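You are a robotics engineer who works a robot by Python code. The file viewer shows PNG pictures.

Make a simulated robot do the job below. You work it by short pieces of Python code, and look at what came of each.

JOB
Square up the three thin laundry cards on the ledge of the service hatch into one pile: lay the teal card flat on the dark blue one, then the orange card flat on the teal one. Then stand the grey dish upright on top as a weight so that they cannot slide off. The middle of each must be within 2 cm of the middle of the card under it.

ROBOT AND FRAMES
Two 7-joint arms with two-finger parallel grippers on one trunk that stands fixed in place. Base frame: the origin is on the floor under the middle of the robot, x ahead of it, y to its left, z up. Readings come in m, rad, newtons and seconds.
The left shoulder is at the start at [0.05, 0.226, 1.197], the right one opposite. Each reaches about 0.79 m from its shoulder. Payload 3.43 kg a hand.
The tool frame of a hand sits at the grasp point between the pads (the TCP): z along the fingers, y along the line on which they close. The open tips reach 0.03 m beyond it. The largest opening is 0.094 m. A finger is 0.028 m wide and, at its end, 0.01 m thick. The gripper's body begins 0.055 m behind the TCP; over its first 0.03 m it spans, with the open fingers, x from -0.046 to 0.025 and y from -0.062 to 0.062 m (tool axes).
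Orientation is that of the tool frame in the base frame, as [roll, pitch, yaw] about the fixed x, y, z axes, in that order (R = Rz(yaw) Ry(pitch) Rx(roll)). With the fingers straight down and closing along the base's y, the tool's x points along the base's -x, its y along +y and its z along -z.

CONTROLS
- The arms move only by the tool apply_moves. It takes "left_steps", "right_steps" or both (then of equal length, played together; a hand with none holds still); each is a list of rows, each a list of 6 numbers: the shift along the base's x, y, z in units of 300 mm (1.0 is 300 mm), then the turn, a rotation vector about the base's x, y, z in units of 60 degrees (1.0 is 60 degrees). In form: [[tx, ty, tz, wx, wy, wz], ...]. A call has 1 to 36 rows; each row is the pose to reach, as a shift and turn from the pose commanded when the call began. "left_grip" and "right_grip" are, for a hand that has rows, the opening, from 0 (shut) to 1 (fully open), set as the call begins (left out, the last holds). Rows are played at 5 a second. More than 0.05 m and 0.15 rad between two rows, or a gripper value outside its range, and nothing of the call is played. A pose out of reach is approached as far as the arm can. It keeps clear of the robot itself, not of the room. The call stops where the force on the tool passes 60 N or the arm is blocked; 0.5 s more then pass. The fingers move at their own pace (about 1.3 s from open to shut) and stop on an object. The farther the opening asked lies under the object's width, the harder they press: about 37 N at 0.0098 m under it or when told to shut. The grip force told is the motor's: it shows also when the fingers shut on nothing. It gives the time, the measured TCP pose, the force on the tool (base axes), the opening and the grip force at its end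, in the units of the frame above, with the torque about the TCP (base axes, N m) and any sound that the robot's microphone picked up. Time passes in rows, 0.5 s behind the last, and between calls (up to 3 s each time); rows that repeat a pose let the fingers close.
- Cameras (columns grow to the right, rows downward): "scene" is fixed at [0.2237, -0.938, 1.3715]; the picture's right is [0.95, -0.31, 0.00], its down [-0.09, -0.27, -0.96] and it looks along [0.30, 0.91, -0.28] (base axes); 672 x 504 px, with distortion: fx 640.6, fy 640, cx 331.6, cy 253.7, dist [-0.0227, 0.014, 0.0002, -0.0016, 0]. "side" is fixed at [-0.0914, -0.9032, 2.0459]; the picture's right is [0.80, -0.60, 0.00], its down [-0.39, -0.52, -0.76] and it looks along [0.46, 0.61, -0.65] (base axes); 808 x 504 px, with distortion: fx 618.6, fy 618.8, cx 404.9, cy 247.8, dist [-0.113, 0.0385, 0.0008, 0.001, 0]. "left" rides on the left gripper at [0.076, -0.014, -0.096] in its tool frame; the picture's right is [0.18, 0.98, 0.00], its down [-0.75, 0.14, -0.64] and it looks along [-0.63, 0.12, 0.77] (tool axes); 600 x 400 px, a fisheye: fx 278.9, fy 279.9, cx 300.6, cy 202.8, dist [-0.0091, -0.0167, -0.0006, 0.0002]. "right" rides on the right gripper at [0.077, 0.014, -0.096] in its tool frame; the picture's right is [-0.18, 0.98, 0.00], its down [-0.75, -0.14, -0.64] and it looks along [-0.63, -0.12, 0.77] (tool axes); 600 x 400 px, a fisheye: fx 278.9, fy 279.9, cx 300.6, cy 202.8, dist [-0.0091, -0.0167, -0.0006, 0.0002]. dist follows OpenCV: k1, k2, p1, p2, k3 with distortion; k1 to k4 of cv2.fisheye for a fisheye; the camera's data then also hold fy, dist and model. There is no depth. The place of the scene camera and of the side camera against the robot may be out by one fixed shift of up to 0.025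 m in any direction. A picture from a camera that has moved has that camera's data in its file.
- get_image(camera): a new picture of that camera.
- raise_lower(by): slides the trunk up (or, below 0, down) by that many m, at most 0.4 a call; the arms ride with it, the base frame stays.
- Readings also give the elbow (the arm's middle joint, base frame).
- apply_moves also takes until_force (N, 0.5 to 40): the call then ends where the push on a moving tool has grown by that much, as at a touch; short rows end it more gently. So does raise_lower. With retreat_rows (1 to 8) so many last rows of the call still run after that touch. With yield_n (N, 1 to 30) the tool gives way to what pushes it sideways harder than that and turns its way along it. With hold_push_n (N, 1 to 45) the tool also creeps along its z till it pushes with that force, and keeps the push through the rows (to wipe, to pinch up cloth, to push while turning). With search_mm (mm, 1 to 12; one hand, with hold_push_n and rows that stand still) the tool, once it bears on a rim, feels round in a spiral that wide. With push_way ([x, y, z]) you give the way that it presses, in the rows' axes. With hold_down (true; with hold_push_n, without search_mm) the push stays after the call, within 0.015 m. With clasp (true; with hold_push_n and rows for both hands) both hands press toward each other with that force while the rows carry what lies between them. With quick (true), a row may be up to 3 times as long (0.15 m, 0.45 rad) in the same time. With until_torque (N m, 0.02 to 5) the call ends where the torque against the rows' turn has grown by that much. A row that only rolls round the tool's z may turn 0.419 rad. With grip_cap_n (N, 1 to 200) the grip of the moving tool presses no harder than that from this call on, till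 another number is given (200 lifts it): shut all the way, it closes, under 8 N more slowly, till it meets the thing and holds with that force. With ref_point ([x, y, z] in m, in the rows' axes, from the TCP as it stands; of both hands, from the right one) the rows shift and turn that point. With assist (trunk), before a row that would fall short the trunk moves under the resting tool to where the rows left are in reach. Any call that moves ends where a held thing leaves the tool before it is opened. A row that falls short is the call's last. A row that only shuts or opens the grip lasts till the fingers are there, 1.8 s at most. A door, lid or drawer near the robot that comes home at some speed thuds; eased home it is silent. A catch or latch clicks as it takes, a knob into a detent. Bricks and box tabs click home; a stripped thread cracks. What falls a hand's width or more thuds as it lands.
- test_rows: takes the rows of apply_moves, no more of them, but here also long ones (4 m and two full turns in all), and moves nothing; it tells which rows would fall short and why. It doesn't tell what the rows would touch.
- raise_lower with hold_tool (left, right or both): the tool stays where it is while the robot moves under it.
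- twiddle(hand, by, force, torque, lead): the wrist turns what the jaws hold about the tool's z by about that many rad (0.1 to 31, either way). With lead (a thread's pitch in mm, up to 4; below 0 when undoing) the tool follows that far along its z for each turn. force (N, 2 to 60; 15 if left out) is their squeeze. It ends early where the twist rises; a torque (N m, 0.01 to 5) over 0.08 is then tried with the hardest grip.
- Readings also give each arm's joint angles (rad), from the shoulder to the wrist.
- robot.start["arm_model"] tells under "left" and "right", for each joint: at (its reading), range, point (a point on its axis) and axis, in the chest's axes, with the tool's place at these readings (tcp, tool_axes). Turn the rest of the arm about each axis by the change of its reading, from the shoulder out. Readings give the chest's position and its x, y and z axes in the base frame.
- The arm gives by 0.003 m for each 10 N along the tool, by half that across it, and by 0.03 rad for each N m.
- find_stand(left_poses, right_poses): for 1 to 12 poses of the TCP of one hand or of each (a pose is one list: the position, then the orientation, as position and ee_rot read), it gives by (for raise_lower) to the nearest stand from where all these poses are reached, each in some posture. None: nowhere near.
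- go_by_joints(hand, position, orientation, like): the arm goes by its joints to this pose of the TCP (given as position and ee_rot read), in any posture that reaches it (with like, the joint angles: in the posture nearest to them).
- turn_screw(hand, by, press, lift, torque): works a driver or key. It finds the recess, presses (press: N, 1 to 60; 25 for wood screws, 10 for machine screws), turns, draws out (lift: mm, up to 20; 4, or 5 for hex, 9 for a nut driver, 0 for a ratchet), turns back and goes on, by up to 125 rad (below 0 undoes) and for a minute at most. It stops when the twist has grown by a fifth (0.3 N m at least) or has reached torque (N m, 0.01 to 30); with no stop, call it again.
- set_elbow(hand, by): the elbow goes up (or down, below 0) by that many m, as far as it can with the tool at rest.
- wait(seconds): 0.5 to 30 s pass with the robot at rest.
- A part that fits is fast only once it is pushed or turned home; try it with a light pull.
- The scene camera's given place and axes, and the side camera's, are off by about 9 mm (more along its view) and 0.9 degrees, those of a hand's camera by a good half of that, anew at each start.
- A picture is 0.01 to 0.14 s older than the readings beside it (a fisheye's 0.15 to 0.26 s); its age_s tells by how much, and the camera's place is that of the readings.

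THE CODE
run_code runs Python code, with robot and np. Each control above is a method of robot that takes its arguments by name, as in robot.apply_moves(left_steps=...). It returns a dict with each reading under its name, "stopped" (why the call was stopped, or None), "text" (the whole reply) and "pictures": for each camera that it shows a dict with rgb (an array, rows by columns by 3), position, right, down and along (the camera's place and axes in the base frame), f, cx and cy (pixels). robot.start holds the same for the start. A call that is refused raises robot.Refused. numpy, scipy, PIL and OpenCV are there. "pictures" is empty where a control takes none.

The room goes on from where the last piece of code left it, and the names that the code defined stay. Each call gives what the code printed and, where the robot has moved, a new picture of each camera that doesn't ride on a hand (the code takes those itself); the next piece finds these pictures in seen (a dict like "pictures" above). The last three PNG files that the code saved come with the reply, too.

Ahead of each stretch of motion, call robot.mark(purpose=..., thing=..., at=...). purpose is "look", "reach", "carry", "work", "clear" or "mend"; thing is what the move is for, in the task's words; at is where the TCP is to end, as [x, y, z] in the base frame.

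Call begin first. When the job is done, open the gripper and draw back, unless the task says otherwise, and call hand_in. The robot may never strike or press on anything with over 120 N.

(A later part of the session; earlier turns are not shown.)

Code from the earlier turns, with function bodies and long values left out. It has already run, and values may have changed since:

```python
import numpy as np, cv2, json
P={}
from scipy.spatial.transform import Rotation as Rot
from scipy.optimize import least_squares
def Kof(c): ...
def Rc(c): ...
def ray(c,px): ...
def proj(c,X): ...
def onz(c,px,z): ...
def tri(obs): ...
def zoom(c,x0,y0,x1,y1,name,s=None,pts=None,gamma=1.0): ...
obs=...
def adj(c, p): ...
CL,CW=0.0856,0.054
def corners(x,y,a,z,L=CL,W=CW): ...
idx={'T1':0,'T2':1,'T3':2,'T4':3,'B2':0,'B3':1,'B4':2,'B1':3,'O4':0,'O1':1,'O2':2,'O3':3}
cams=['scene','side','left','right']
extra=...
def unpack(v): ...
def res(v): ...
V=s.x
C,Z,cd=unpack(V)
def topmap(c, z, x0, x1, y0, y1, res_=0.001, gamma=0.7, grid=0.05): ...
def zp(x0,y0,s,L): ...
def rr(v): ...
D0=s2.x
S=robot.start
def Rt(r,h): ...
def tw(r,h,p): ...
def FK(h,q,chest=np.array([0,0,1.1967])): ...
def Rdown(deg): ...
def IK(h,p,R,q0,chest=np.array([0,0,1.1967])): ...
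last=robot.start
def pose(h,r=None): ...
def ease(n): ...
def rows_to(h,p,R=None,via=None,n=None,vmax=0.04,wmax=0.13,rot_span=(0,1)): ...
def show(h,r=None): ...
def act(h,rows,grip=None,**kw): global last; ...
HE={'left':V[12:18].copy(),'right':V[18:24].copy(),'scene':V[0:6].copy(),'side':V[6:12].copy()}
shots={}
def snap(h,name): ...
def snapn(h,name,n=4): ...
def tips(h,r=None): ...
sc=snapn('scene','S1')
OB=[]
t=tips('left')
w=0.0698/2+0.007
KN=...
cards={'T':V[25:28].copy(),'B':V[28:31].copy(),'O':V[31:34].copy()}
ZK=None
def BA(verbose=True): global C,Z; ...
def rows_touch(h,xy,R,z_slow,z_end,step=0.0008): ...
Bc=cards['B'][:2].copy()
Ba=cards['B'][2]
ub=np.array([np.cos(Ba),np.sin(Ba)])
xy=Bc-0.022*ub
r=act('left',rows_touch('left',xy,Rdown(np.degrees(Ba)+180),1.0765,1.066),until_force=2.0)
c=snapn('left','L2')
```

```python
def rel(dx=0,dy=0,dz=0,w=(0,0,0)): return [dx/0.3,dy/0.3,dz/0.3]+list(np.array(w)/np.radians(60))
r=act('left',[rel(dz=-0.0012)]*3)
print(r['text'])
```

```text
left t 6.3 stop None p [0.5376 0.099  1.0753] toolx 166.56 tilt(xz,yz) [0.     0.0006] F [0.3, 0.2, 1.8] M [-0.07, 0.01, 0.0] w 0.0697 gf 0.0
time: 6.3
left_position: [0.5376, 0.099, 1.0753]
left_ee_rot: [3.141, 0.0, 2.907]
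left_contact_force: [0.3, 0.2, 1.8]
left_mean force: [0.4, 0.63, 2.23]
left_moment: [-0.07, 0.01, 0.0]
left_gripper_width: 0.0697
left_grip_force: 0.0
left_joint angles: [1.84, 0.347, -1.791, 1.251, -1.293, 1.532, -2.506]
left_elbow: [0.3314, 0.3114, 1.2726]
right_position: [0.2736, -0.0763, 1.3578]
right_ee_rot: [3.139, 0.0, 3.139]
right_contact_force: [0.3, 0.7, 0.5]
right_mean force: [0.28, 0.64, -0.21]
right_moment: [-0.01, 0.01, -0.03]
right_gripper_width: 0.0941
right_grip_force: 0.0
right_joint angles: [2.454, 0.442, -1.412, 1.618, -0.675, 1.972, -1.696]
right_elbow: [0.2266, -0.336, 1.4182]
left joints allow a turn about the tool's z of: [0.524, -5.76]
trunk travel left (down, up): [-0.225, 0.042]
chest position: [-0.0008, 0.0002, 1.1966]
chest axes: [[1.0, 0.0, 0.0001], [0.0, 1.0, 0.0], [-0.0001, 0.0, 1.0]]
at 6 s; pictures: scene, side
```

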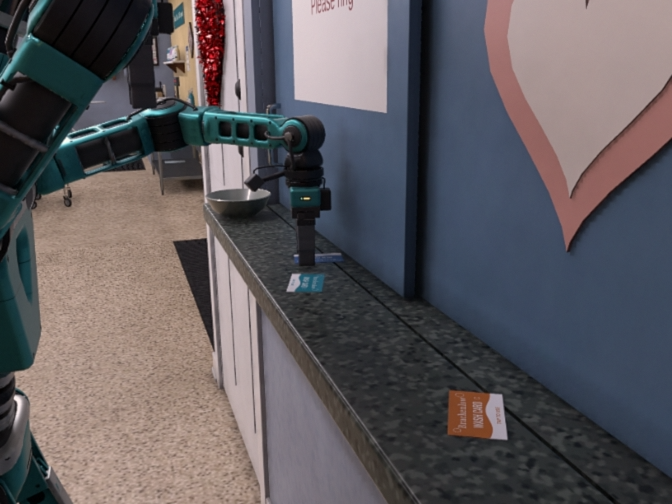

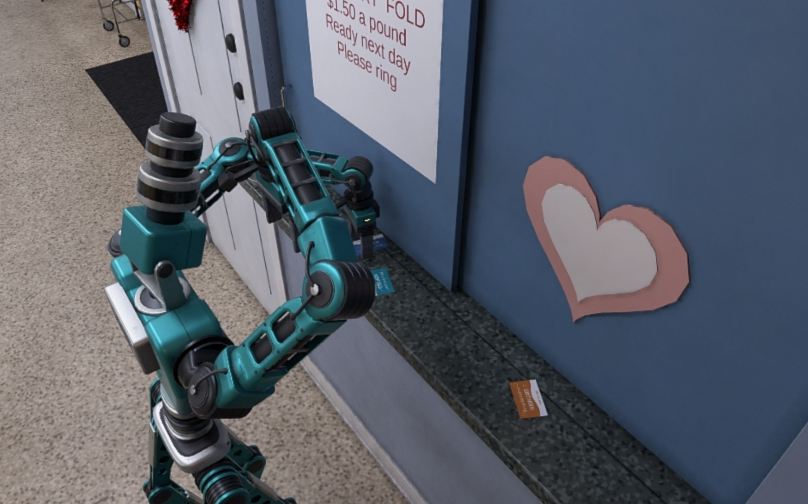

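```python
r=act('left',[rel()]*4,grip=0.51,grip_cap_n=4)
print(r['text'])
c=snapn('left','L3')
zoom(c,200,90,400,260,'z1.png',s=5,gamma=0.7,pts=proj(c,np.vstack([tips('left'),corners(*cards['B'],Z)])))
```

```text
left t 8.5 stop None p [0.5372 0.0988 1.0752] toolx 166.67 tilt(xz,yz) [0.     0.0006] F [0.3, 0.0, 3.0] M [-0.11, 0.07, 0.01] w 0.0536 gf 5.9
time: 8.5
left_position: [0.5372, 0.0988, 1.0752]
left_ee_rot: [3.141, 0.0, 2.909]
left_contact_force: [0.3, 0.0, 3.0]
left_mean force: [0.23, -0.39, 2.61]
left_moment: [-0.11, 0.07, 0.01]
left_gripper_width: 0.0536
left_grip_force: 5.9
left_joint angles: [1.84, 0.349, -1.791, 1.253, -1.293, 1.532, -2.503]
left_elbow: [0.3329, 0.3113, 1.2696]
right_position: [0.2735, -0.0764, 1.3578]
right_ee_rot: [3.139, 0.0, 3.139]
right_contact_force: [0.5, 0.6, 0.8]
right_mean force: [0.01, 0.19, 0.06]
right_moment: [0.01, 0.02, -0.01]
right_gripper_width: 0.0941
right_grip_force: 0.0
right_joint angles: [2.454, 0.442, -1.41, 1.618, -0.675, 1.972, -1.696]
right_elbow: [0.2266, -0.336, 1.4182]
left joints allow a turn about the tool's z of: [0.524, -5.76]
trunk travel left (down, up): [-0.225, 0.042]
chest position: [-0.0009, 0.0001, 1.1966]
chest axes: [[1.0, 0.0, 0.0002], [0.0, 1.0, 0.0001], [-0.0002, -0.0001, 1.0]]
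at 9 s; pictures: scene, side, z1.png
```

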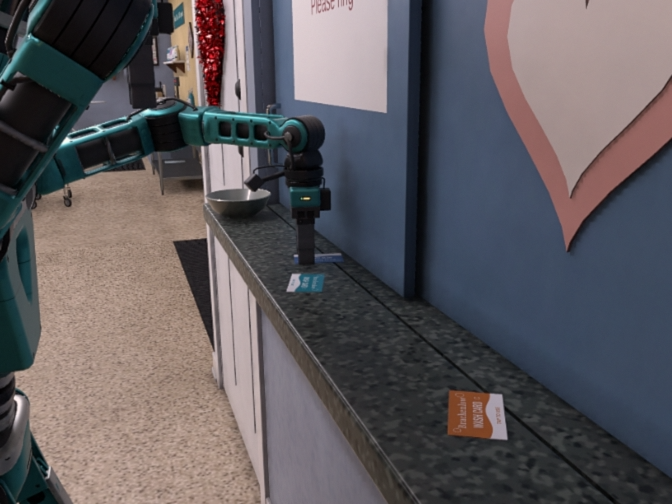

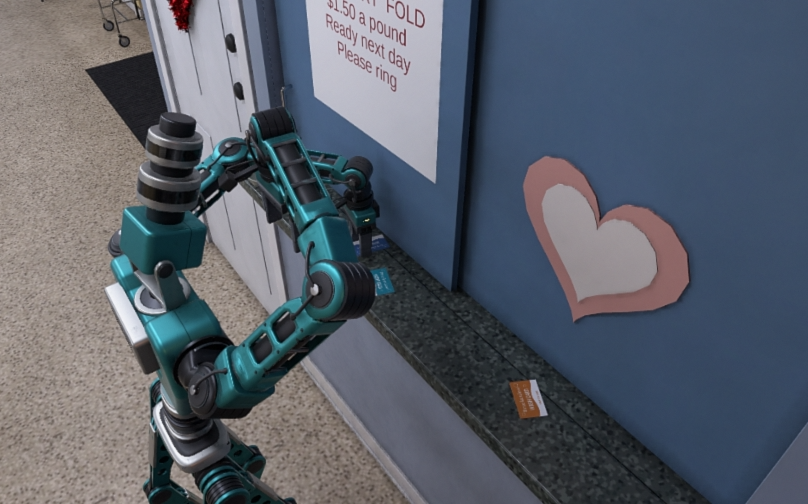

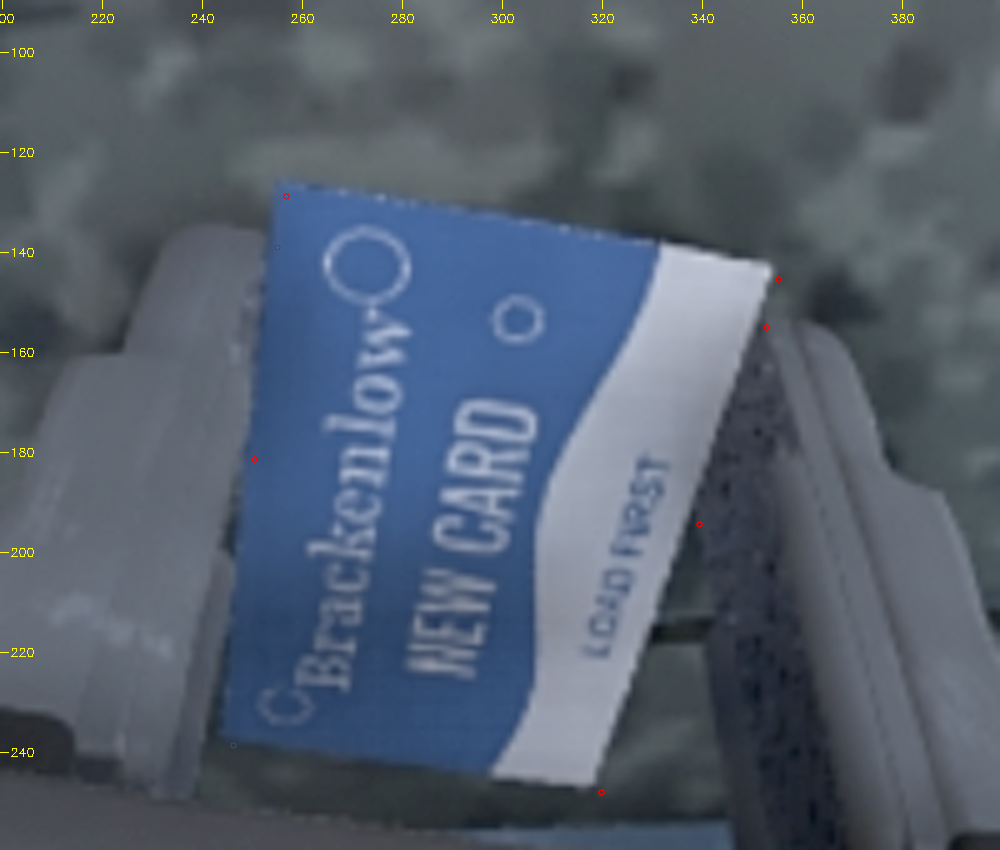

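```python
p,_=pose('left')
robot.mark(purpose='carry',thing='dark blue card',at=[float(p[0]-0.030),float(p[1]-0.010),1.0755])
rows=[rel(dz=0.002),rel(dz=0.0035)]+[rel(-0.030*s,-0.010*s,0.004) for s in ease(6)]+[rel(-0.030,-0.010,0.0025),rel(-0.030,-0.010,0.0012)]
r=act('left',rows)
c=snapn('left','L4')
zoom(c,100,60,450,300,'z1.png',s=3,gamma=0.7,pts=proj(c,np.vstack([tips('left'),corners(*cards['B'],Z)])))
```

```text
left t 10.9 stop None p [0.507  0.0878 1.0759] toolx 166.67 tilt(xz,yz) [0.     0.0026] F [-1.0, 0.5, -0.8] M [0.01, -0.02, -0.01] w 0.0536 gf 6.0
at 11 s; pictures: scene, side, z1.png
```

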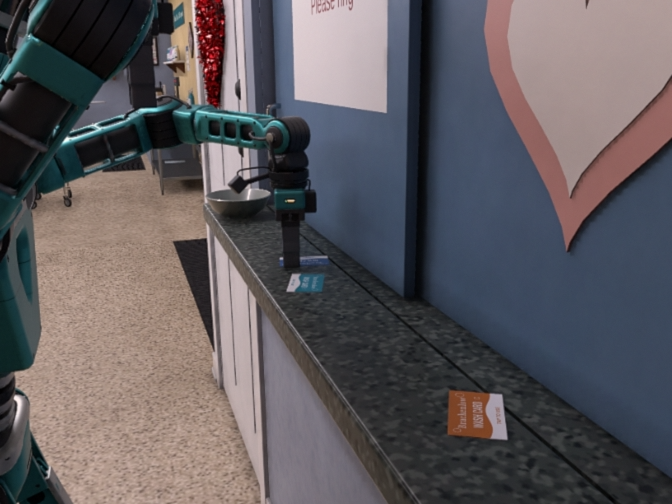

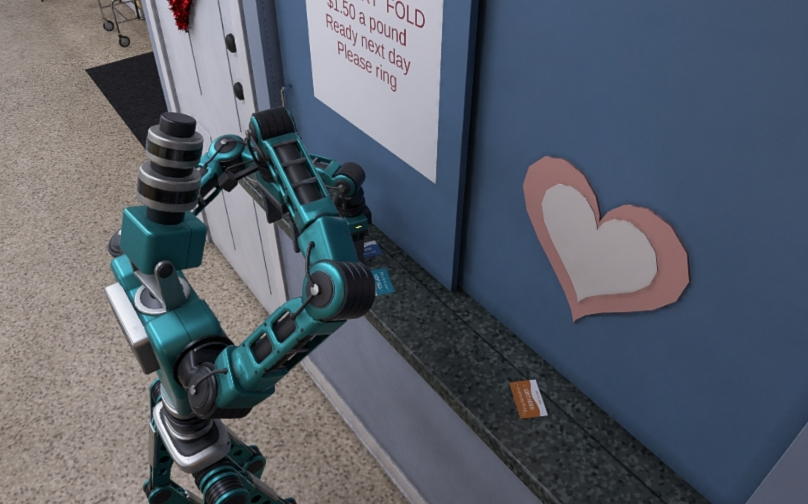

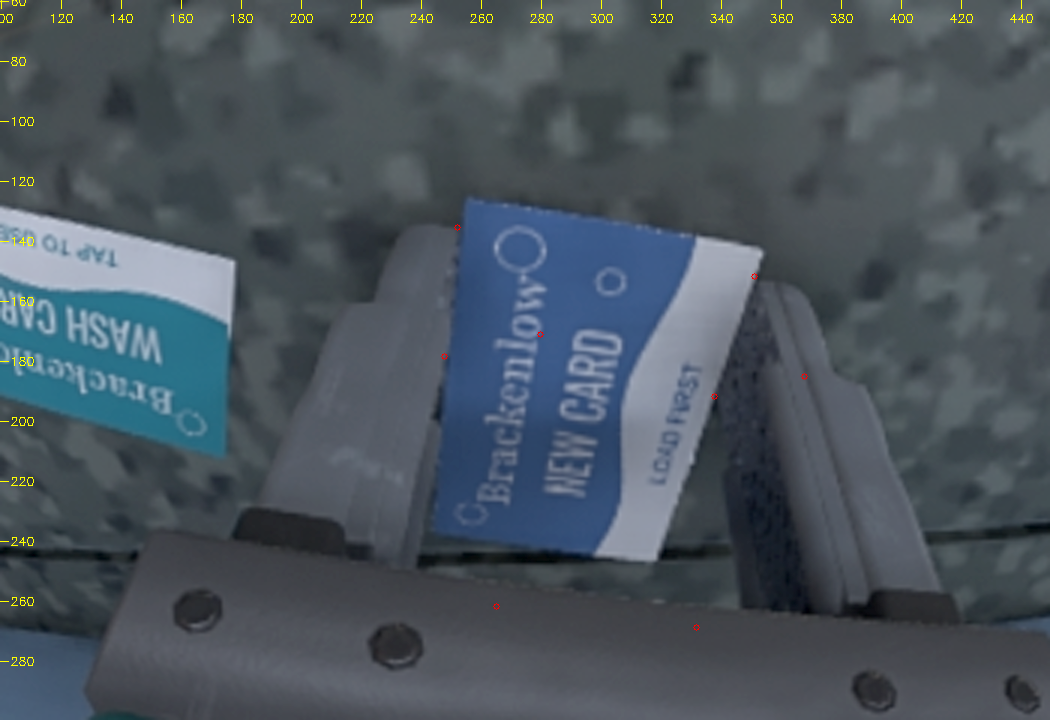

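```python
r=robot.get_image(camera='left');print(r.keys())
p,R=pose('left');cc=r['pictures']['left'];print(R.T@(cc['position']-p),(R.T@Rc(cc)).round(4))
for s,pp,rr_ in [('left0',S['left_position'],S['left_ee_rot']),('L1',[0.5398,0.0974,1.1009],[-3.138,-0.002,2.911]),('L2',[0.5376,0.099,1.0753],[3.141,-0.001,2.907]),('L3',[0.5372,0.0988,1.0752],[3.141,0,2.909])]:
    R=Rot.from_euler('xyz',rr_).as_matrix();cc=shots[s];print(s,(R.T@(cc['position']-np.array(pp))).round(4),(R.T@Rc(cc))[:,2].round(4))
    shots[s]['tcp']=(np.array(pp),R)
shots['L4']['tcp']=pose('left');shots['right0']['tcp']=pose('right',S)
p,_=pose('left')
robot.mark(purpose='clear',thing='dark blue card',at=[float(p[0]),float(p[1]),1.085])
r=act('left',[rel()],grip=0.74)
Tc=cards['T'][:2];Ta=np.degrees(cards['T'][2])+180
p,_=pose('left')
rows=rows_to('left',np.r_[Tc,1.088],Rdown(Ta),via=[p+[0,0,0.045],np.r_[Tc,1.12]],rot_span=(0.08,0.97))
print(len(rows),robot.test_rows(left_steps=rows)['text'])
```

```text
dict_keys(['stopped', 'text', 'taken', 'pictures'])
[ 0.07689851 -0.01221309 -0.09553199] [[ 1.835e-01 -7.518e-01 -6.334e-01]
 [ 9.830e-01  1.397e-01  1.190e-01]
 [-9.000e-04 -6.445e-01  7.646e-01]]
left0 [ 0.0774 -0.0131 -0.0969] [-0.6298  0.1186  0.7676]
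L1 [ 0.0773 -0.0128 -0.0963] [-0.6315  0.1195  0.7661]
L2 [ 0.0785 -0.014  -0.0958] [-0.6313  0.1197  0.7662]
L3 [ 0.0784 -0.0138 -0.0959] [-0.631   0.1182  0.7667]
left t 11.7 stop None p [0.507  0.0878 1.0759] toolx 166.67 tilt(xz,yz) [0.     0.0026] F [0.7, -0.8, 0.6] M [-0.04, -0.04, -0.02] w 0.0696 gf 0.0
20 every row is in reach
at 12 s; pictures: scene, side
```

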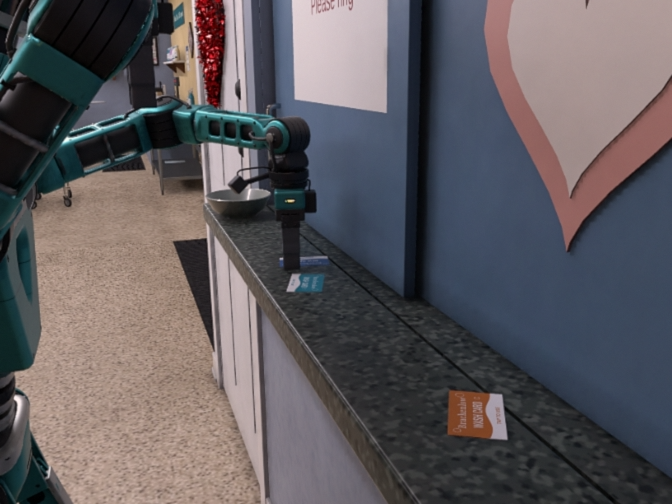

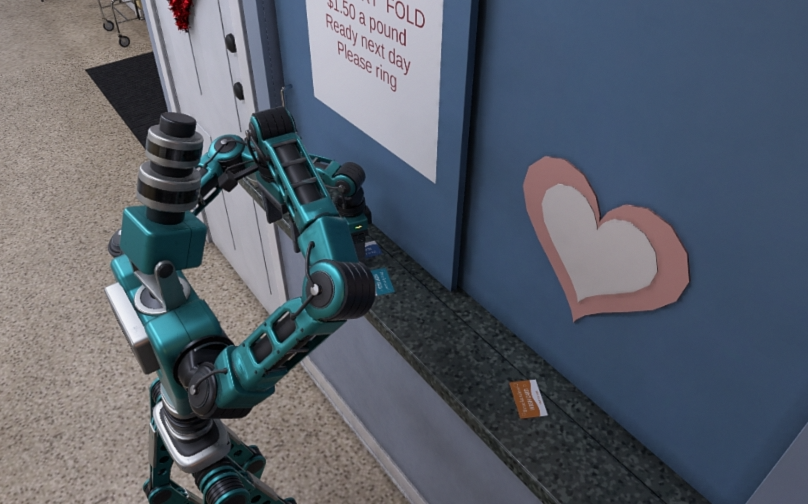

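```python
c=snapn('left','L5');shots['L5']['tcp']=pose('left')
robot.mark(purpose='reach',thing='teal card',at=[float(Tc[0]),float(Tc[1]),1.075])
r=act('left',rows)
c=snapn('left','L6');shots['L6']['tcp']=pose('left')
zoom(c,200,60,420,280,'z1.png',s=4,gamma=0.7,pts=proj(c,np.vstack([tips('left'),corners(*cards['T'],Z)])))
c5=adj(shots['L5'],HE['left'])
zoom(c5,60,100,380,270,'z2.png',s=4,gamma=0.7,pts=proj(c5,corners(*cards['T'],Z)))
print(r['left_joint angles'])
```

```text
left t 15.9 stop None p [ 0.5017 -0.0297  1.0856] toolx 248.79 tilt(xz,yz) [0.     0.0056] F [-0.2, 0.6, 0.0] M [0.02, 0.01, 0.03] w 0.0696 gf 0.1
[1.916, 0.024, -1.861, 1.131, -1.134, 1.484, -0.904]
at 16 s; pictures: scene, side, z1.png, z2.png
```

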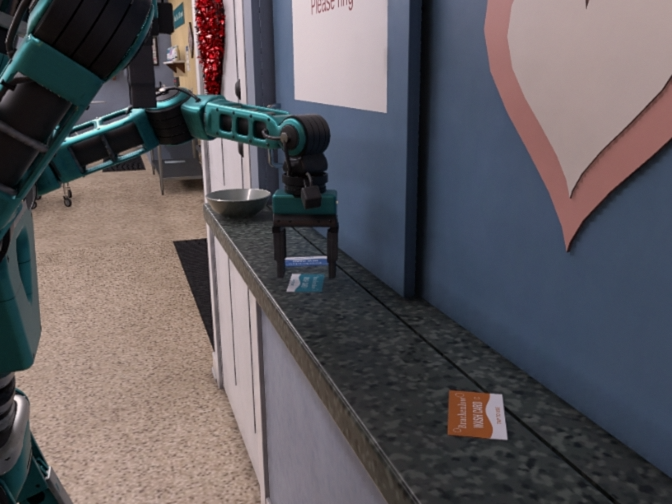

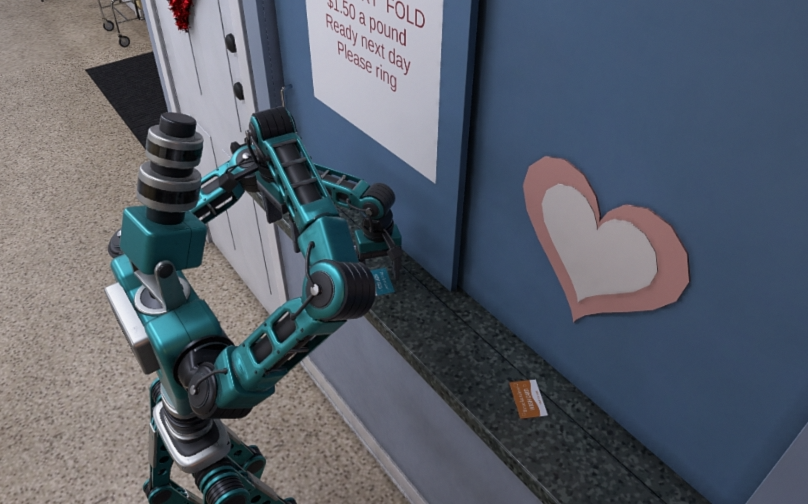

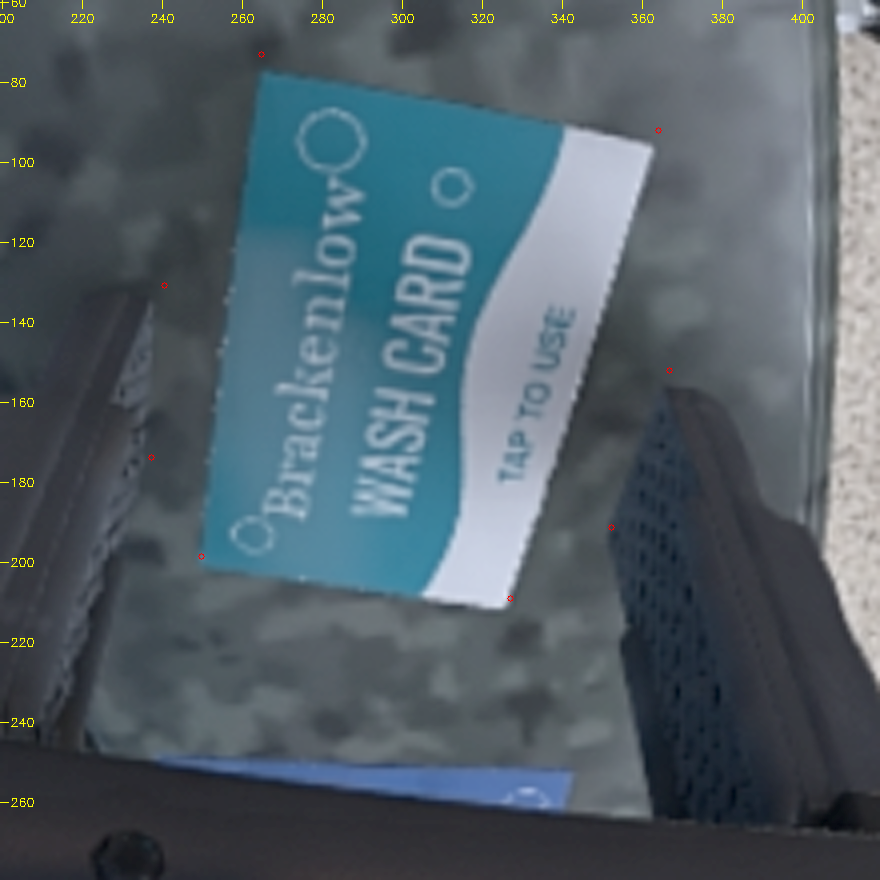

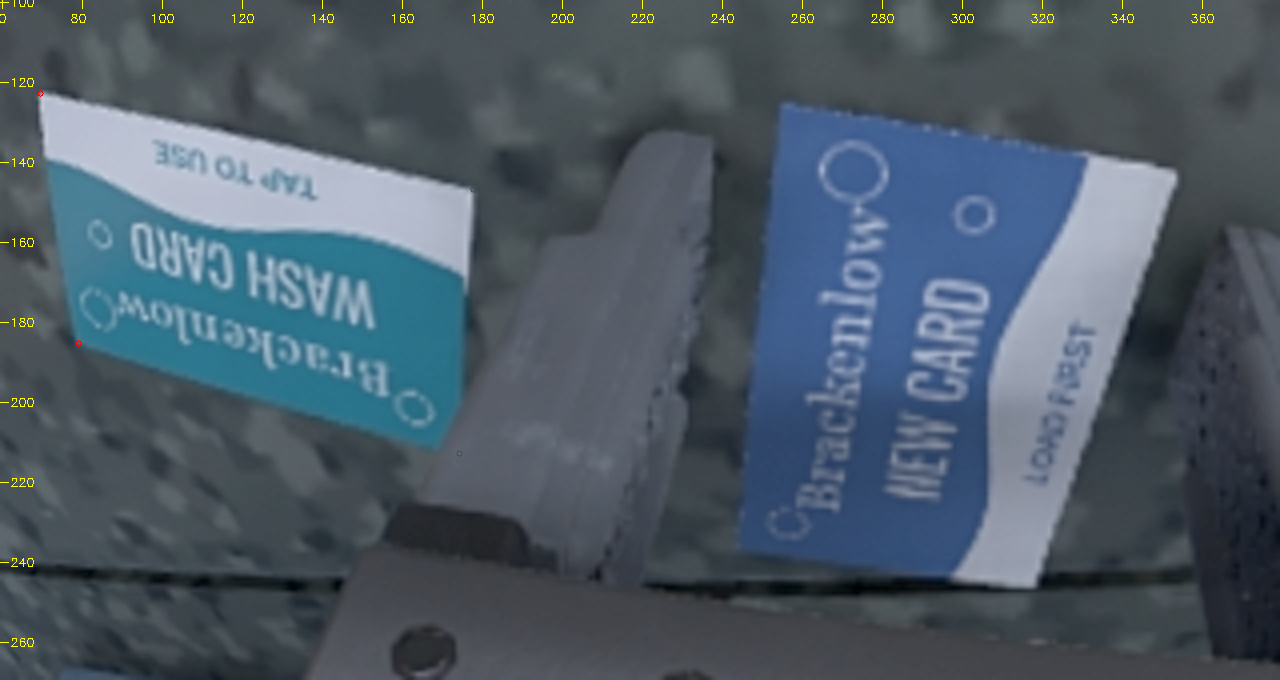

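```python
cards['b']=cards['B']+[-0.03,-0.01,0]
def addob(cam,shot,card,x0,y0,s,d,sg=1.2):
    for i,p in d.items(): OB.append((cam,shot,card,i,zp(x0,y0,s,[p])[0],sg))
addob('left','L2','B',200,90,5,{3:(284,182),0:(781,262),1:(603,788),2:(230,738)})
addob('left','L5','b',60,100,4,{3:(781,102),0:(1178,171),1:(1036,588),2:(739,549)})
addob('left','L5','T',60,100,4,{0:(39,93),1:(474,188),3:(78,344)})
addob('left','L6','T',200,60,4,{3:(259,70),0:(654,145),1:(506,610),2:(199,567)})
ZK=1.0456
BA()
Ms=[shots[s]['tcp'][1].T@Rc(shots[s]) for s in ['left0','L1','L2','L3','L4','L6']]
Mm=Rot.from_matrix(Ms).mean().as_matrix()
for s in ['left0','L1','L2','L3','L4','L5','L6']:
    p,R=shots[s]['tcp'];R2=Rc(shots[s])@Mm.T
    print(s,R[2,:2].round(4),R2[2,:2].round(4),(R.T@(shots[s]['position']-p)).round(4))
for q in [[2.187,0.651,-1.435,1.637,-0.998,2.011,-1.988],[1.88,0.333,-1.777,1.21,-1.262,1.58,-2.524],[1.84,0.347,-1.792,1.25,-1.293,1.534,-2.506],[1.84,0.349,-1.791,1.253,-1.293,1.532,-2.503],last['left_joint angles']]:
    p,R,_,_=FK('left',q);print(p.round(4),R[2,:2].round(4))
```

```text
cost 47.0 max 3.8 Z 1.0449 [ 0.0859  0.0541  0.4349  0.6694  0.6132 -0.1583]
{'scene': [0.0201, 0.0052, -0.0109, 0.0038, 0.0025, 0.0162], 'side': [0.0066, -0.0016, 0.0088, -0.0039, -0.001, -0.0081], 'left': [-0.0006, -0.0001, -0.0091, -0.0021, 0.0061, -0.0007], 'right': [0.0029, 0.0008, -0.003, 0.0001, -0.0019, -0.0005]}
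{'T': [np.float64(0.5009), np.float64(-0.029), np.float64(68.97)], 'B': [np.float64(0.5596), np.float64(0.0947), np.float64(-13.16)], 'O': [np.float64(0.5442), np.float64(-0.4722), np.float64(60.63)], 'b': [np.float64(0.5303), np.float64(0.0839), np.float64(-13.34)]}
left0 [-0.001  -0.0016] [ 0.0011 -0.0023] [ 0.0774 -0.0131 -0.0969]
L1 [ 0.002  -0.0036] [ 0.0018 -0.0038] [ 0.0773 -0.0128 -0.0963]
L2 [0.001  0.0006] [0.0013 0.0019] [ 0.0785 -0.014  -0.0958]
L3 [0.     0.0006] [0.0007 0.0004] [ 0.0784 -0.0138 -0.0959]
L4 [0.     0.0026] [-0.0024  0.0033] [ 0.0769 -0.0122 -0.0955]
L5 [0.     0.0026] [-0.0022  0.0033] [ 0.0769 -0.0122 -0.0955]
L6 [0.     0.0056] [-0.0005  0.0045] [ 0.0758 -0.0135 -0.0974]
[0.3769 0.162  1.2905] [ 0.0016 -0.0005]
[0.5396 0.0984 1.1012] [-0.0004 -0.0009]
[0.5376 0.0989 1.0745] [-0.0002  0.0026]
[0.5373 0.0988 1.0747] [-0.0017  0.0005]
[ 0.5022 -0.0289  1.0854] [-0.0003  0.0073]
at 16 s; pictures: none, as the robot has not moved
```

```python
Tc=cards['T'][:2];Ta=np.degrees(cards['T'][2])+180
rows=rows_touch('left',Tc,Rdown(Ta),1.0765,1.0738,step=0.001)
r=act('left',rows+[rows[-1]],until_force=10);print(r.get('left_mean force'),FK('left',r['left_joint angles'])[1][2,:2].round(4))
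c=snapn('left','L7');shots['L7']['tcp']=pose('left');print((Rc(shots['L7'])@Mm.T)[2,:2].round(4))
zoom(c,200,60,420,280,'z1.png',s=4,gamma=0.7,pts=proj(c,np.vstack([tips('left'),corners(*cards['T'],Z)])))
```

```text
left t 17.3 stop None p [ 0.5014 -0.0283  1.0742] toolx 248.79 tilt(xz,yz) [-0.002  -0.0016] F [1.1, 0.0, 2.2] M [0.02, 0.08, 0.0] w 0.0695 gf 0.0
None [ 0.0013 -0.0008]
[ 0.0007 -0.0029]
at 17 s; pictures: scene, side, z1.png
```

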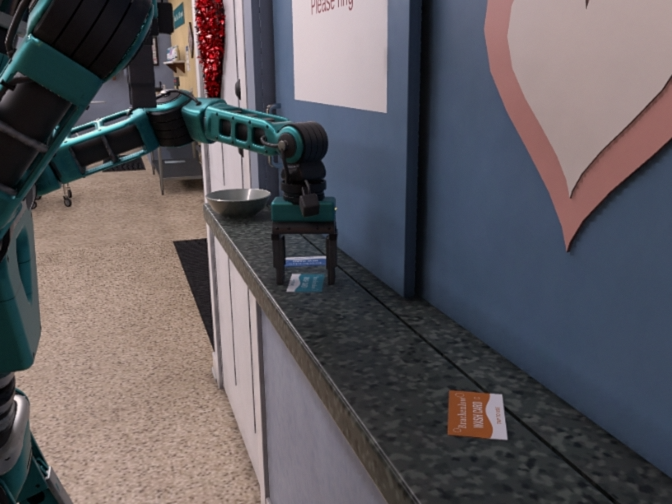

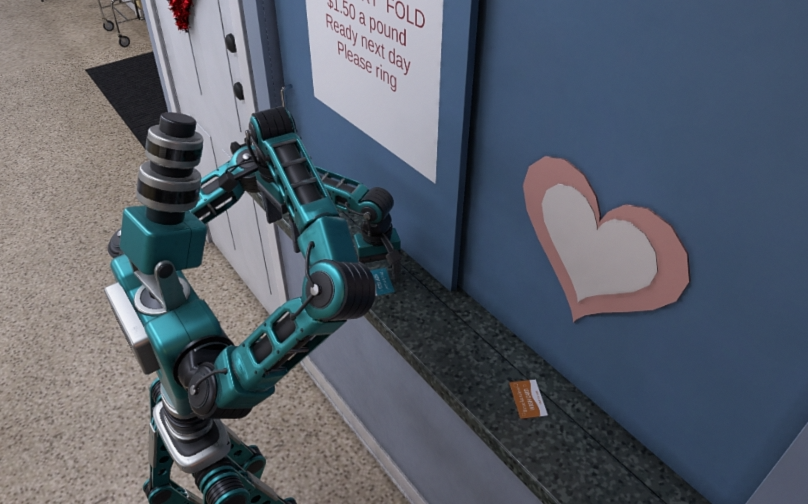

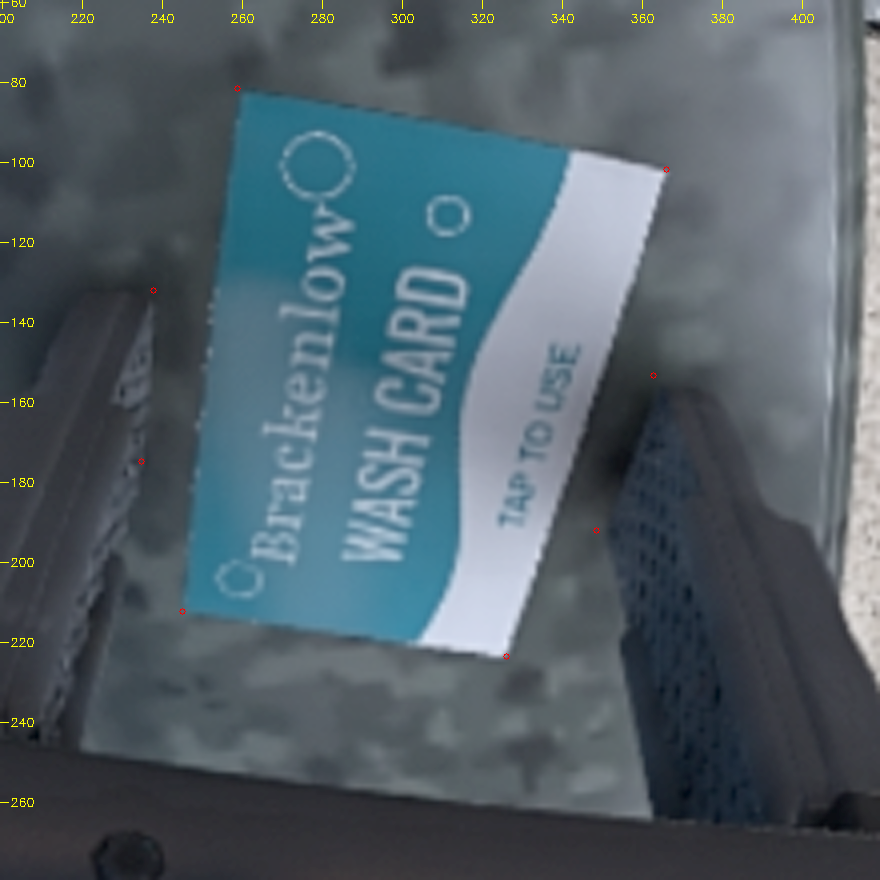

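```python
r=act('left',[rel()]*2,grip=0.51,grip_cap_n=4);print(r.get('left_mean force'))
c=snapn('left','L8');shots['L8']['tcp']=pose('left')
zoom(c,200,60,420,280,'z1.png',s=4,gamma=0.7,pts=proj(c,np.vstack([tips('left'),corners(*cards['T'],Z)])))
```

```text
left t 19.3 stop None p [ 0.5015 -0.0284  1.0741] toolx 248.79 tilt(xz,yz) [-0.002   0.0006] F [-0.1, -0.2, 2.7] M [-0.01, 0.06, 0.02] w 0.0536 gf 4.0
[-0.23, 0.03, 2.75]
at 19 s; pictures: scene, side, z1.png
```

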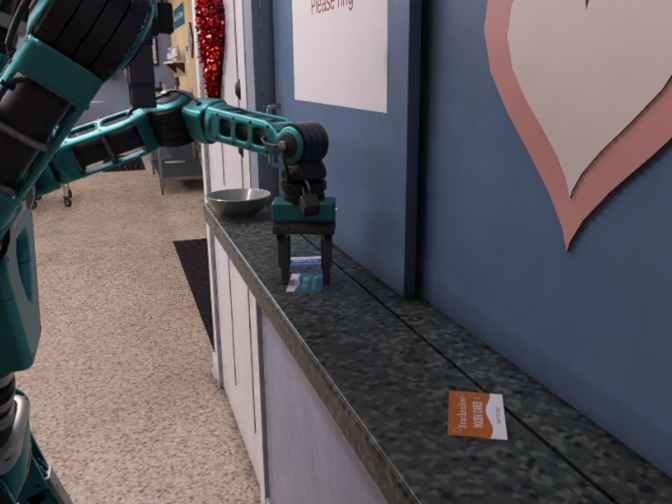

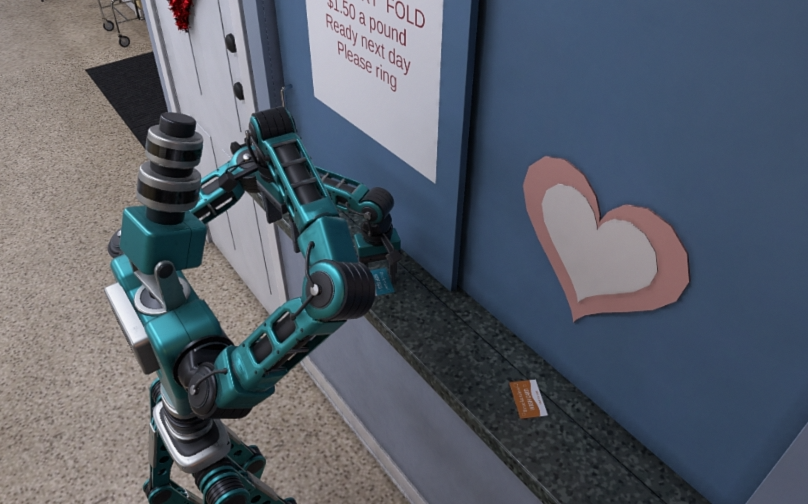

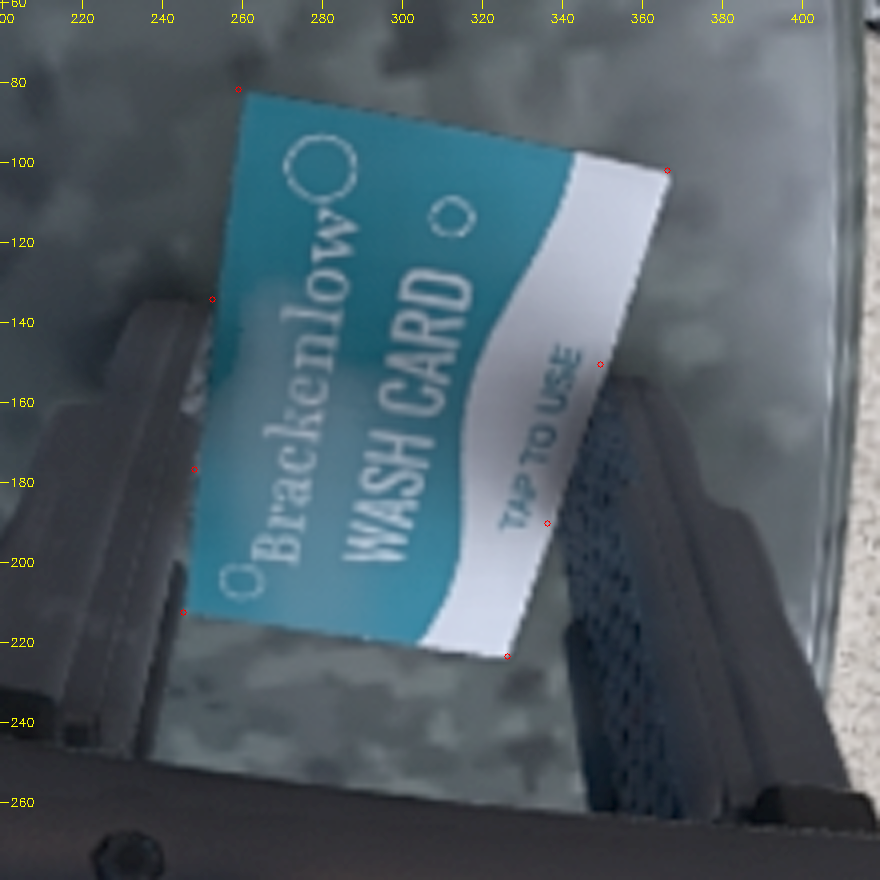

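```python
bc=cards['b'][:2].copy();ba=np.degrees(cards['b'][2])+180
p,_=pose('left')
robot.mark(purpose='carry',thing='teal card',at=[float(bc[0]),float(bc[1]),1.076])
rows=rows_to('left',np.r_[bc,1.083],Rdown(ba),via=[p+[0,0,0.03],np.r_[bc,1.10]],rot_span=(0.08,0.97))
r=act('left',rows)
c=snapn('left','L9');shots['L9']['tcp']=pose('left');print((Rc(shots['L9'])@Mm.T)[2,:2].round(4),FK('left',r['left_joint angles'])[0].round(4))
zoom(c,200,60,420,280,'z1.png',s=4,gamma=0.7,pts=proj(c,corners(*cards['b'],Z)))
sc=snapn('scene','S2')
zoom(sc,265,225,345,285,'z2.png',s=12,gamma=0.6)
```

```text
left t 23.8 stop None p [0.5291 0.0846 1.0843] toolx 166.85 tilt(xz,yz) [ 0.001  -0.0016] F [0.4, 0.0, 0.0] M [-0.02, -0.01, -0.02] w 0.054 gf 4.6
[ 0.0013 -0.002 ] [0.5294 0.0844 1.0842]
at 24 s; pictures: scene, side, z1.png, z2.png
```

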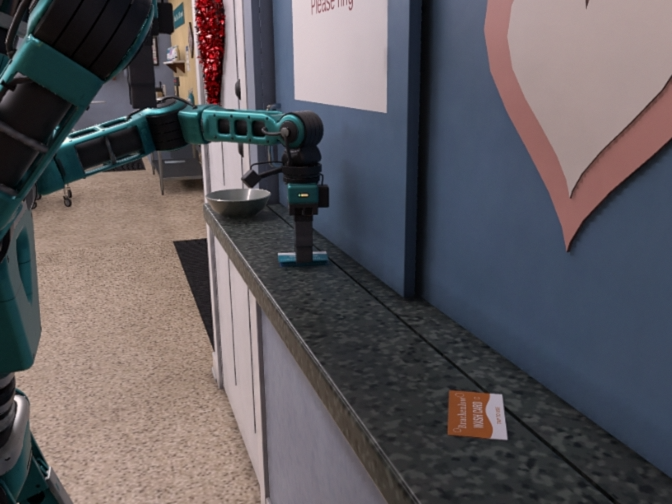

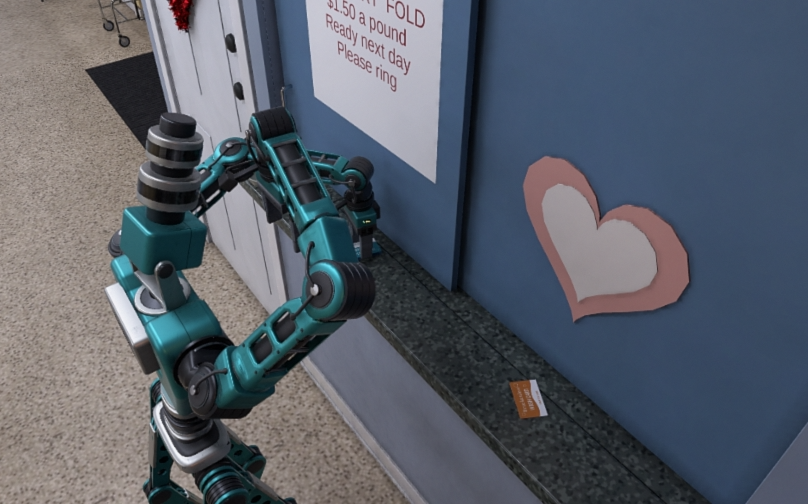

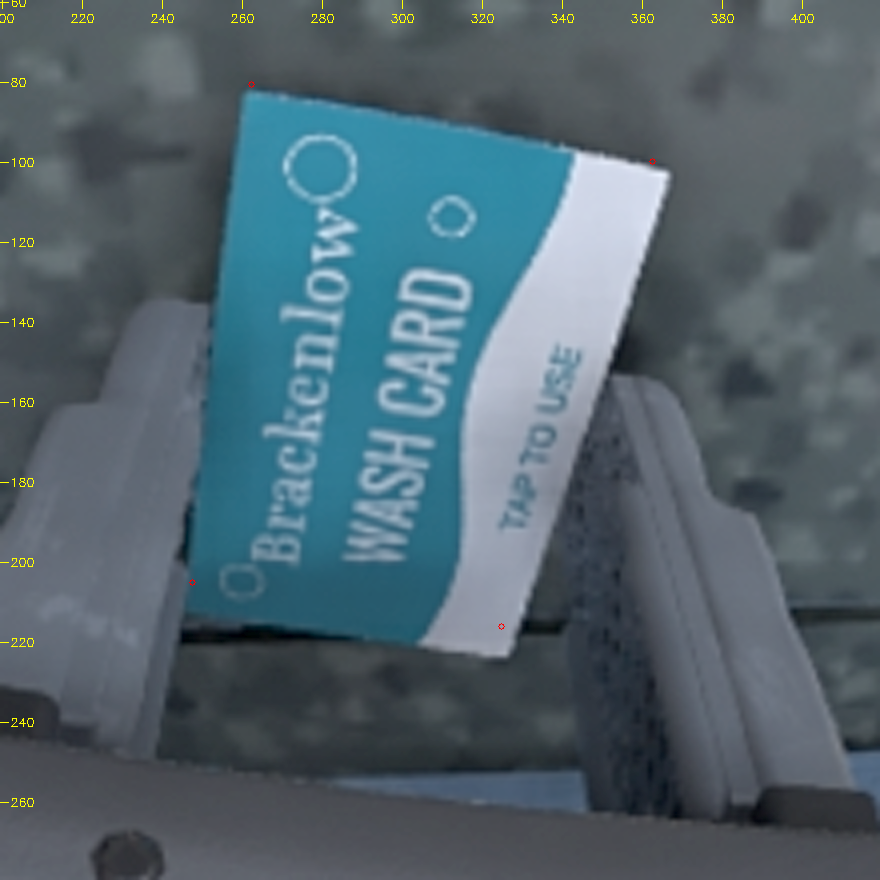

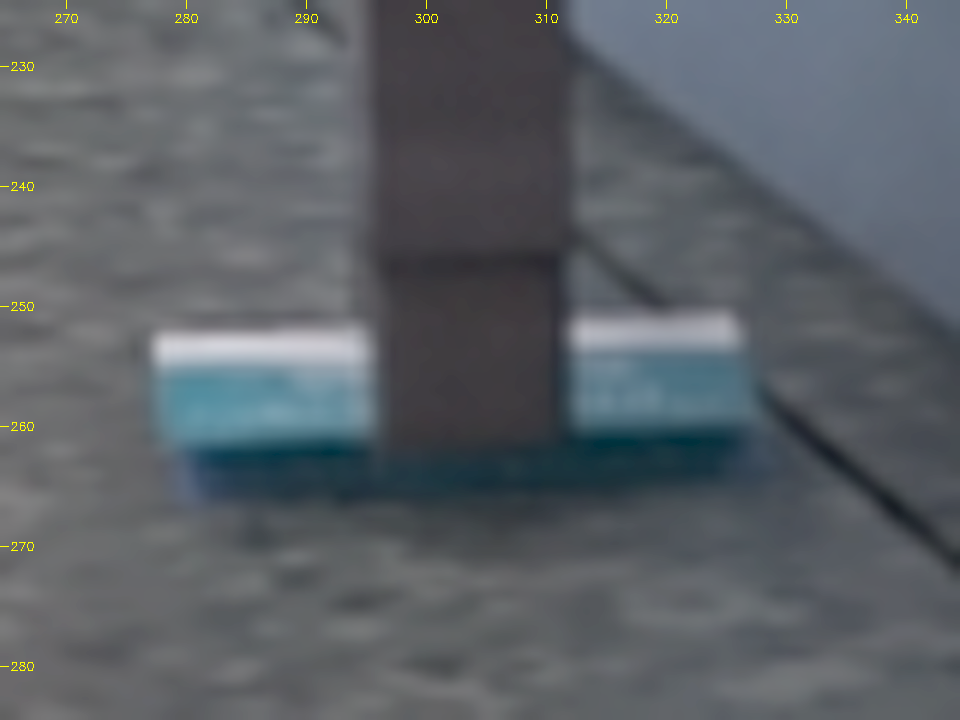

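```python
rows=[rel(0.0017,-0.0007,-0.004),rel(0.0017,-0.0007,-0.007),rel(0.0017,-0.0007,-0.0083)]
r=act('left',rows,until_force=3)
robot.mark(purpose='clear',thing='teal card',at=[float(bc[0]),float(bc[1]),1.10])
if r['left_position'][2]<1.078:
    r=act('left',[rel()],grip=0.74)
c=snapn('left','L10');shots['L10']['tcp']=pose('left')
zoom(c,200,60,420,280,'z1.png',s=4,gamma=0.7,pts=proj(c,corners(*cards['b'],Z)))
zoom(c,400,60,600,300,'z2.png',s=4,gamma=0.7)
```

```text
left t 24.6 stop None p [0.5312 0.0838 1.076 ] toolx 166.85 tilt(xz,yz) [ 0.     -0.0036] F [0.0, 0.7, 0.7] M [0.02, -0.01, -0.02] w 0.054 gf 4.5
left t 25.4 stop None p [0.5312 0.0838 1.0759] toolx 166.85 tilt(xz,yz) [ 0.     -0.0036] F [-0.4, 0.2, -0.6] M [0.0, 0.04, 0.02] w 0.0698 gf 0.0
at 25 s; pictures: scene, side, z1.png, z2.png
```

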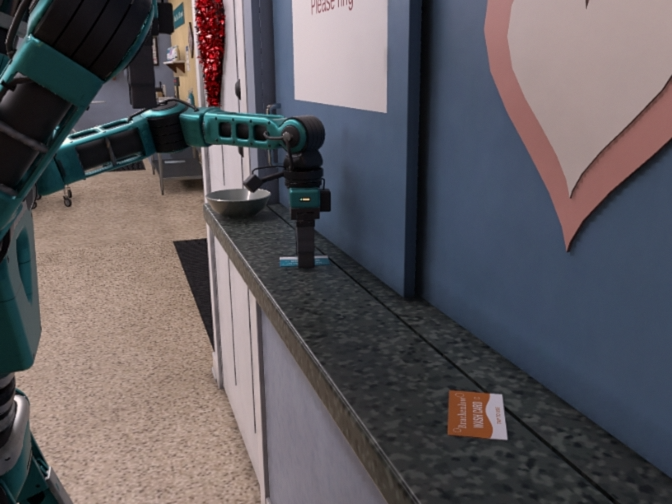

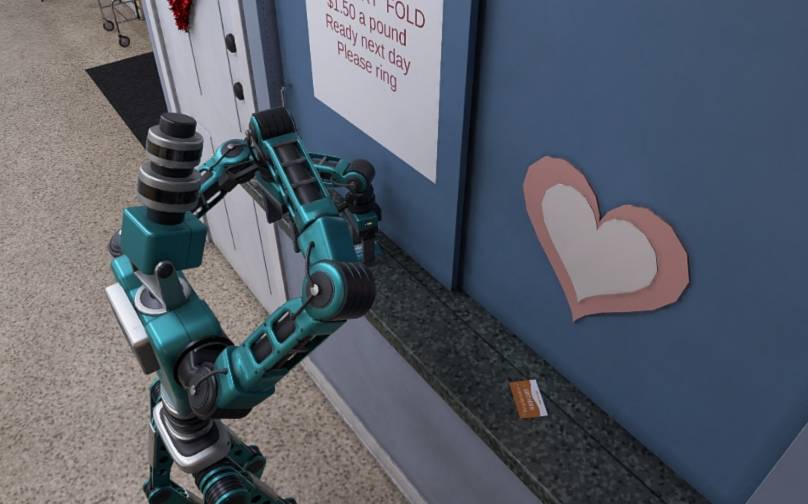

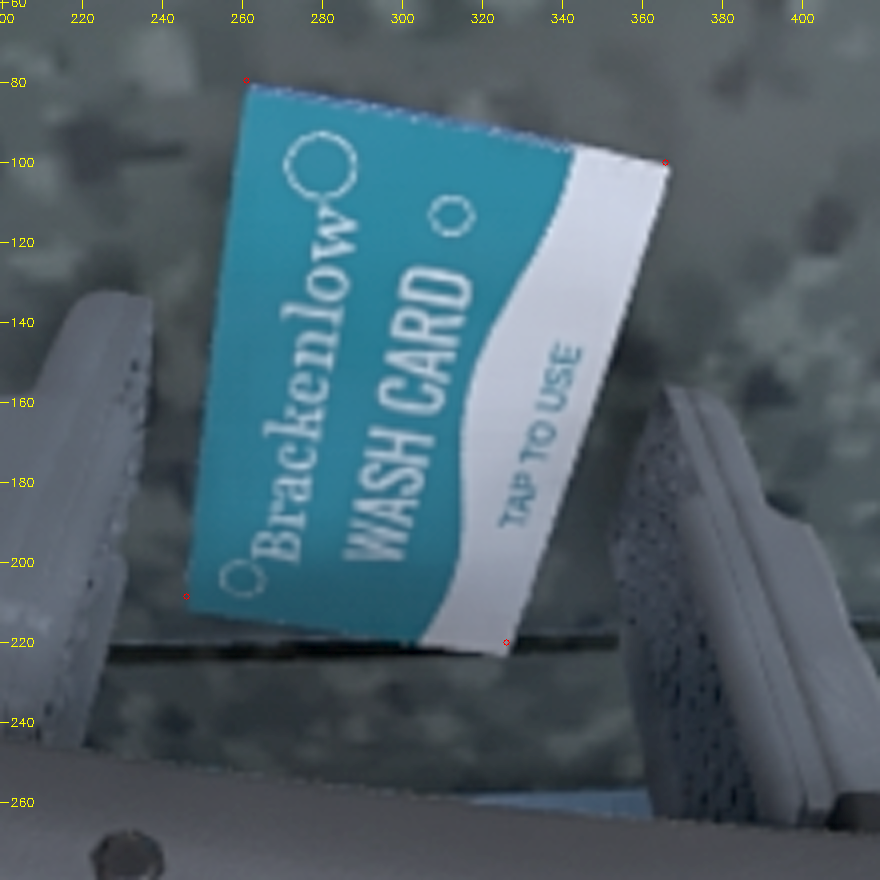

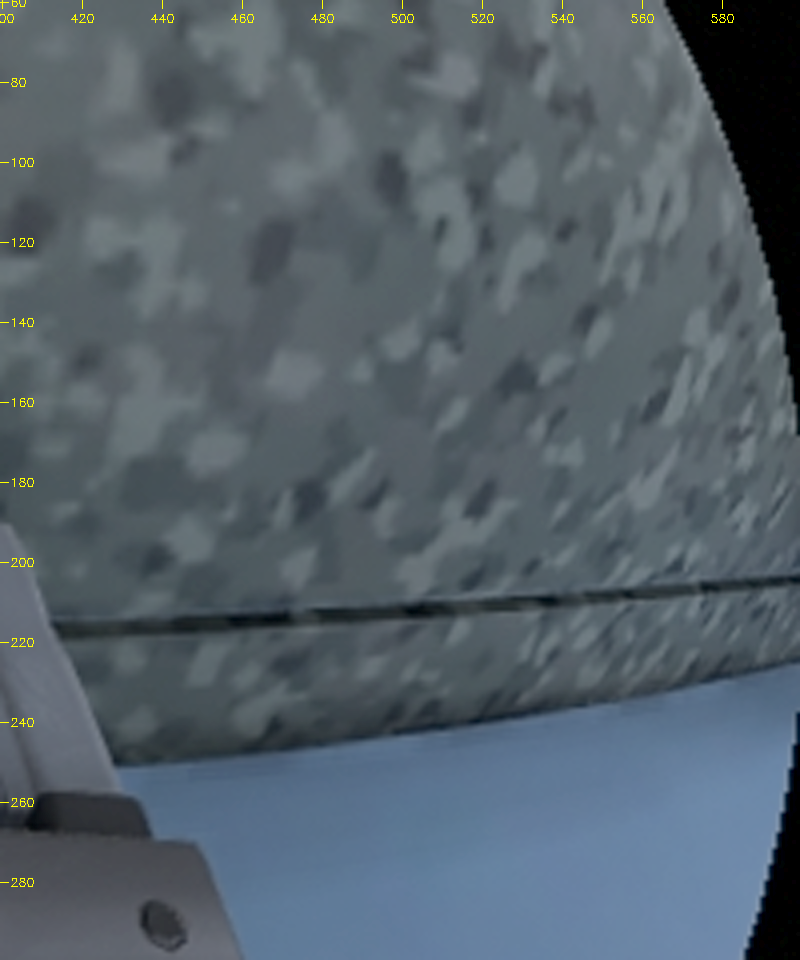

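```python
s2=least_squares(rr,D0,x_scale=0.01,diff_step=1e-4);D0=s2.x;print(D0.round(4),np.abs(s2.fun).max())
def Rdish(t,az=0):
    t=np.radians(t);z=np.array([np.sin(t),0,-np.cos(t)]);x=np.array([0,-1.,0]);return Rot.from_euler('z',az,degrees=True).as_matrix()@np.c_[x,np.cross(z,x),z]
Rd=Rdish(25);rimp=np.array([D0[0]-D0[3]+0.0015,D0[1],D0[2]])
hovL=rimp-0.06*Rd[:,2]
pL,_=pose('left');pR,_=pose('right')
Oc=cards['O'][:2].copy();Oa=np.degrees(cards['O'][2])
hovR=np.r_[Oc,1.10]
rowsR=rows_to('right',hovR,Rdown(Oa),via=[np.array([0.40,-0.22,1.30]),np.array([0.50,-0.46,1.18])],wmax=0.14)
rowsL=rows_to('left',hovL,Rd,via=[pL+[0,0,0.12],np.array([0.39,0.36,1.19])],n=len(rowsR),wmax=0.14,rot_span=(0.06,1))
print(len(rowsL),len(rowsR),hovL,robot.test_rows(left_steps=rowsL,right_steps=rowsR)['text'])
print((np.array(rowsL)[:6,:3]*300).round(1))
print(onz(C['scene'],np.array([(470,331),(560,395),(660,472)]),Z-0.0008),onz(C['side'],np.array([(544,359.5),(579.5,389.5)]),Z-0.0008))
```

```text
[0.4929 0.4931 1.093  0.0757] 0.004089387817925949
25 25 [0.39327791 0.49308657 1.1473932 ] every row is in reach
[[-0.   0.   1.4]
 [-0.1  0.2  5.6]
 [-0.5  1.  12.2]
 [-1.6  3.1 20.8]
 [-3.6  7.2 31. ]
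 [-7.1 14.2 42.1]]
[[ 0.64321538 -0.290831    1.04405821]
 [ 0.64424464 -0.46982185  1.04405821]
 [ 0.63871786 -0.60745589  1.04405821]] [[ 0.64034769 -0.42375781  1.04405821]
 [ 0.64150018 -0.52020455  1.04405821]]
at 25 s; pictures: scene, side
```

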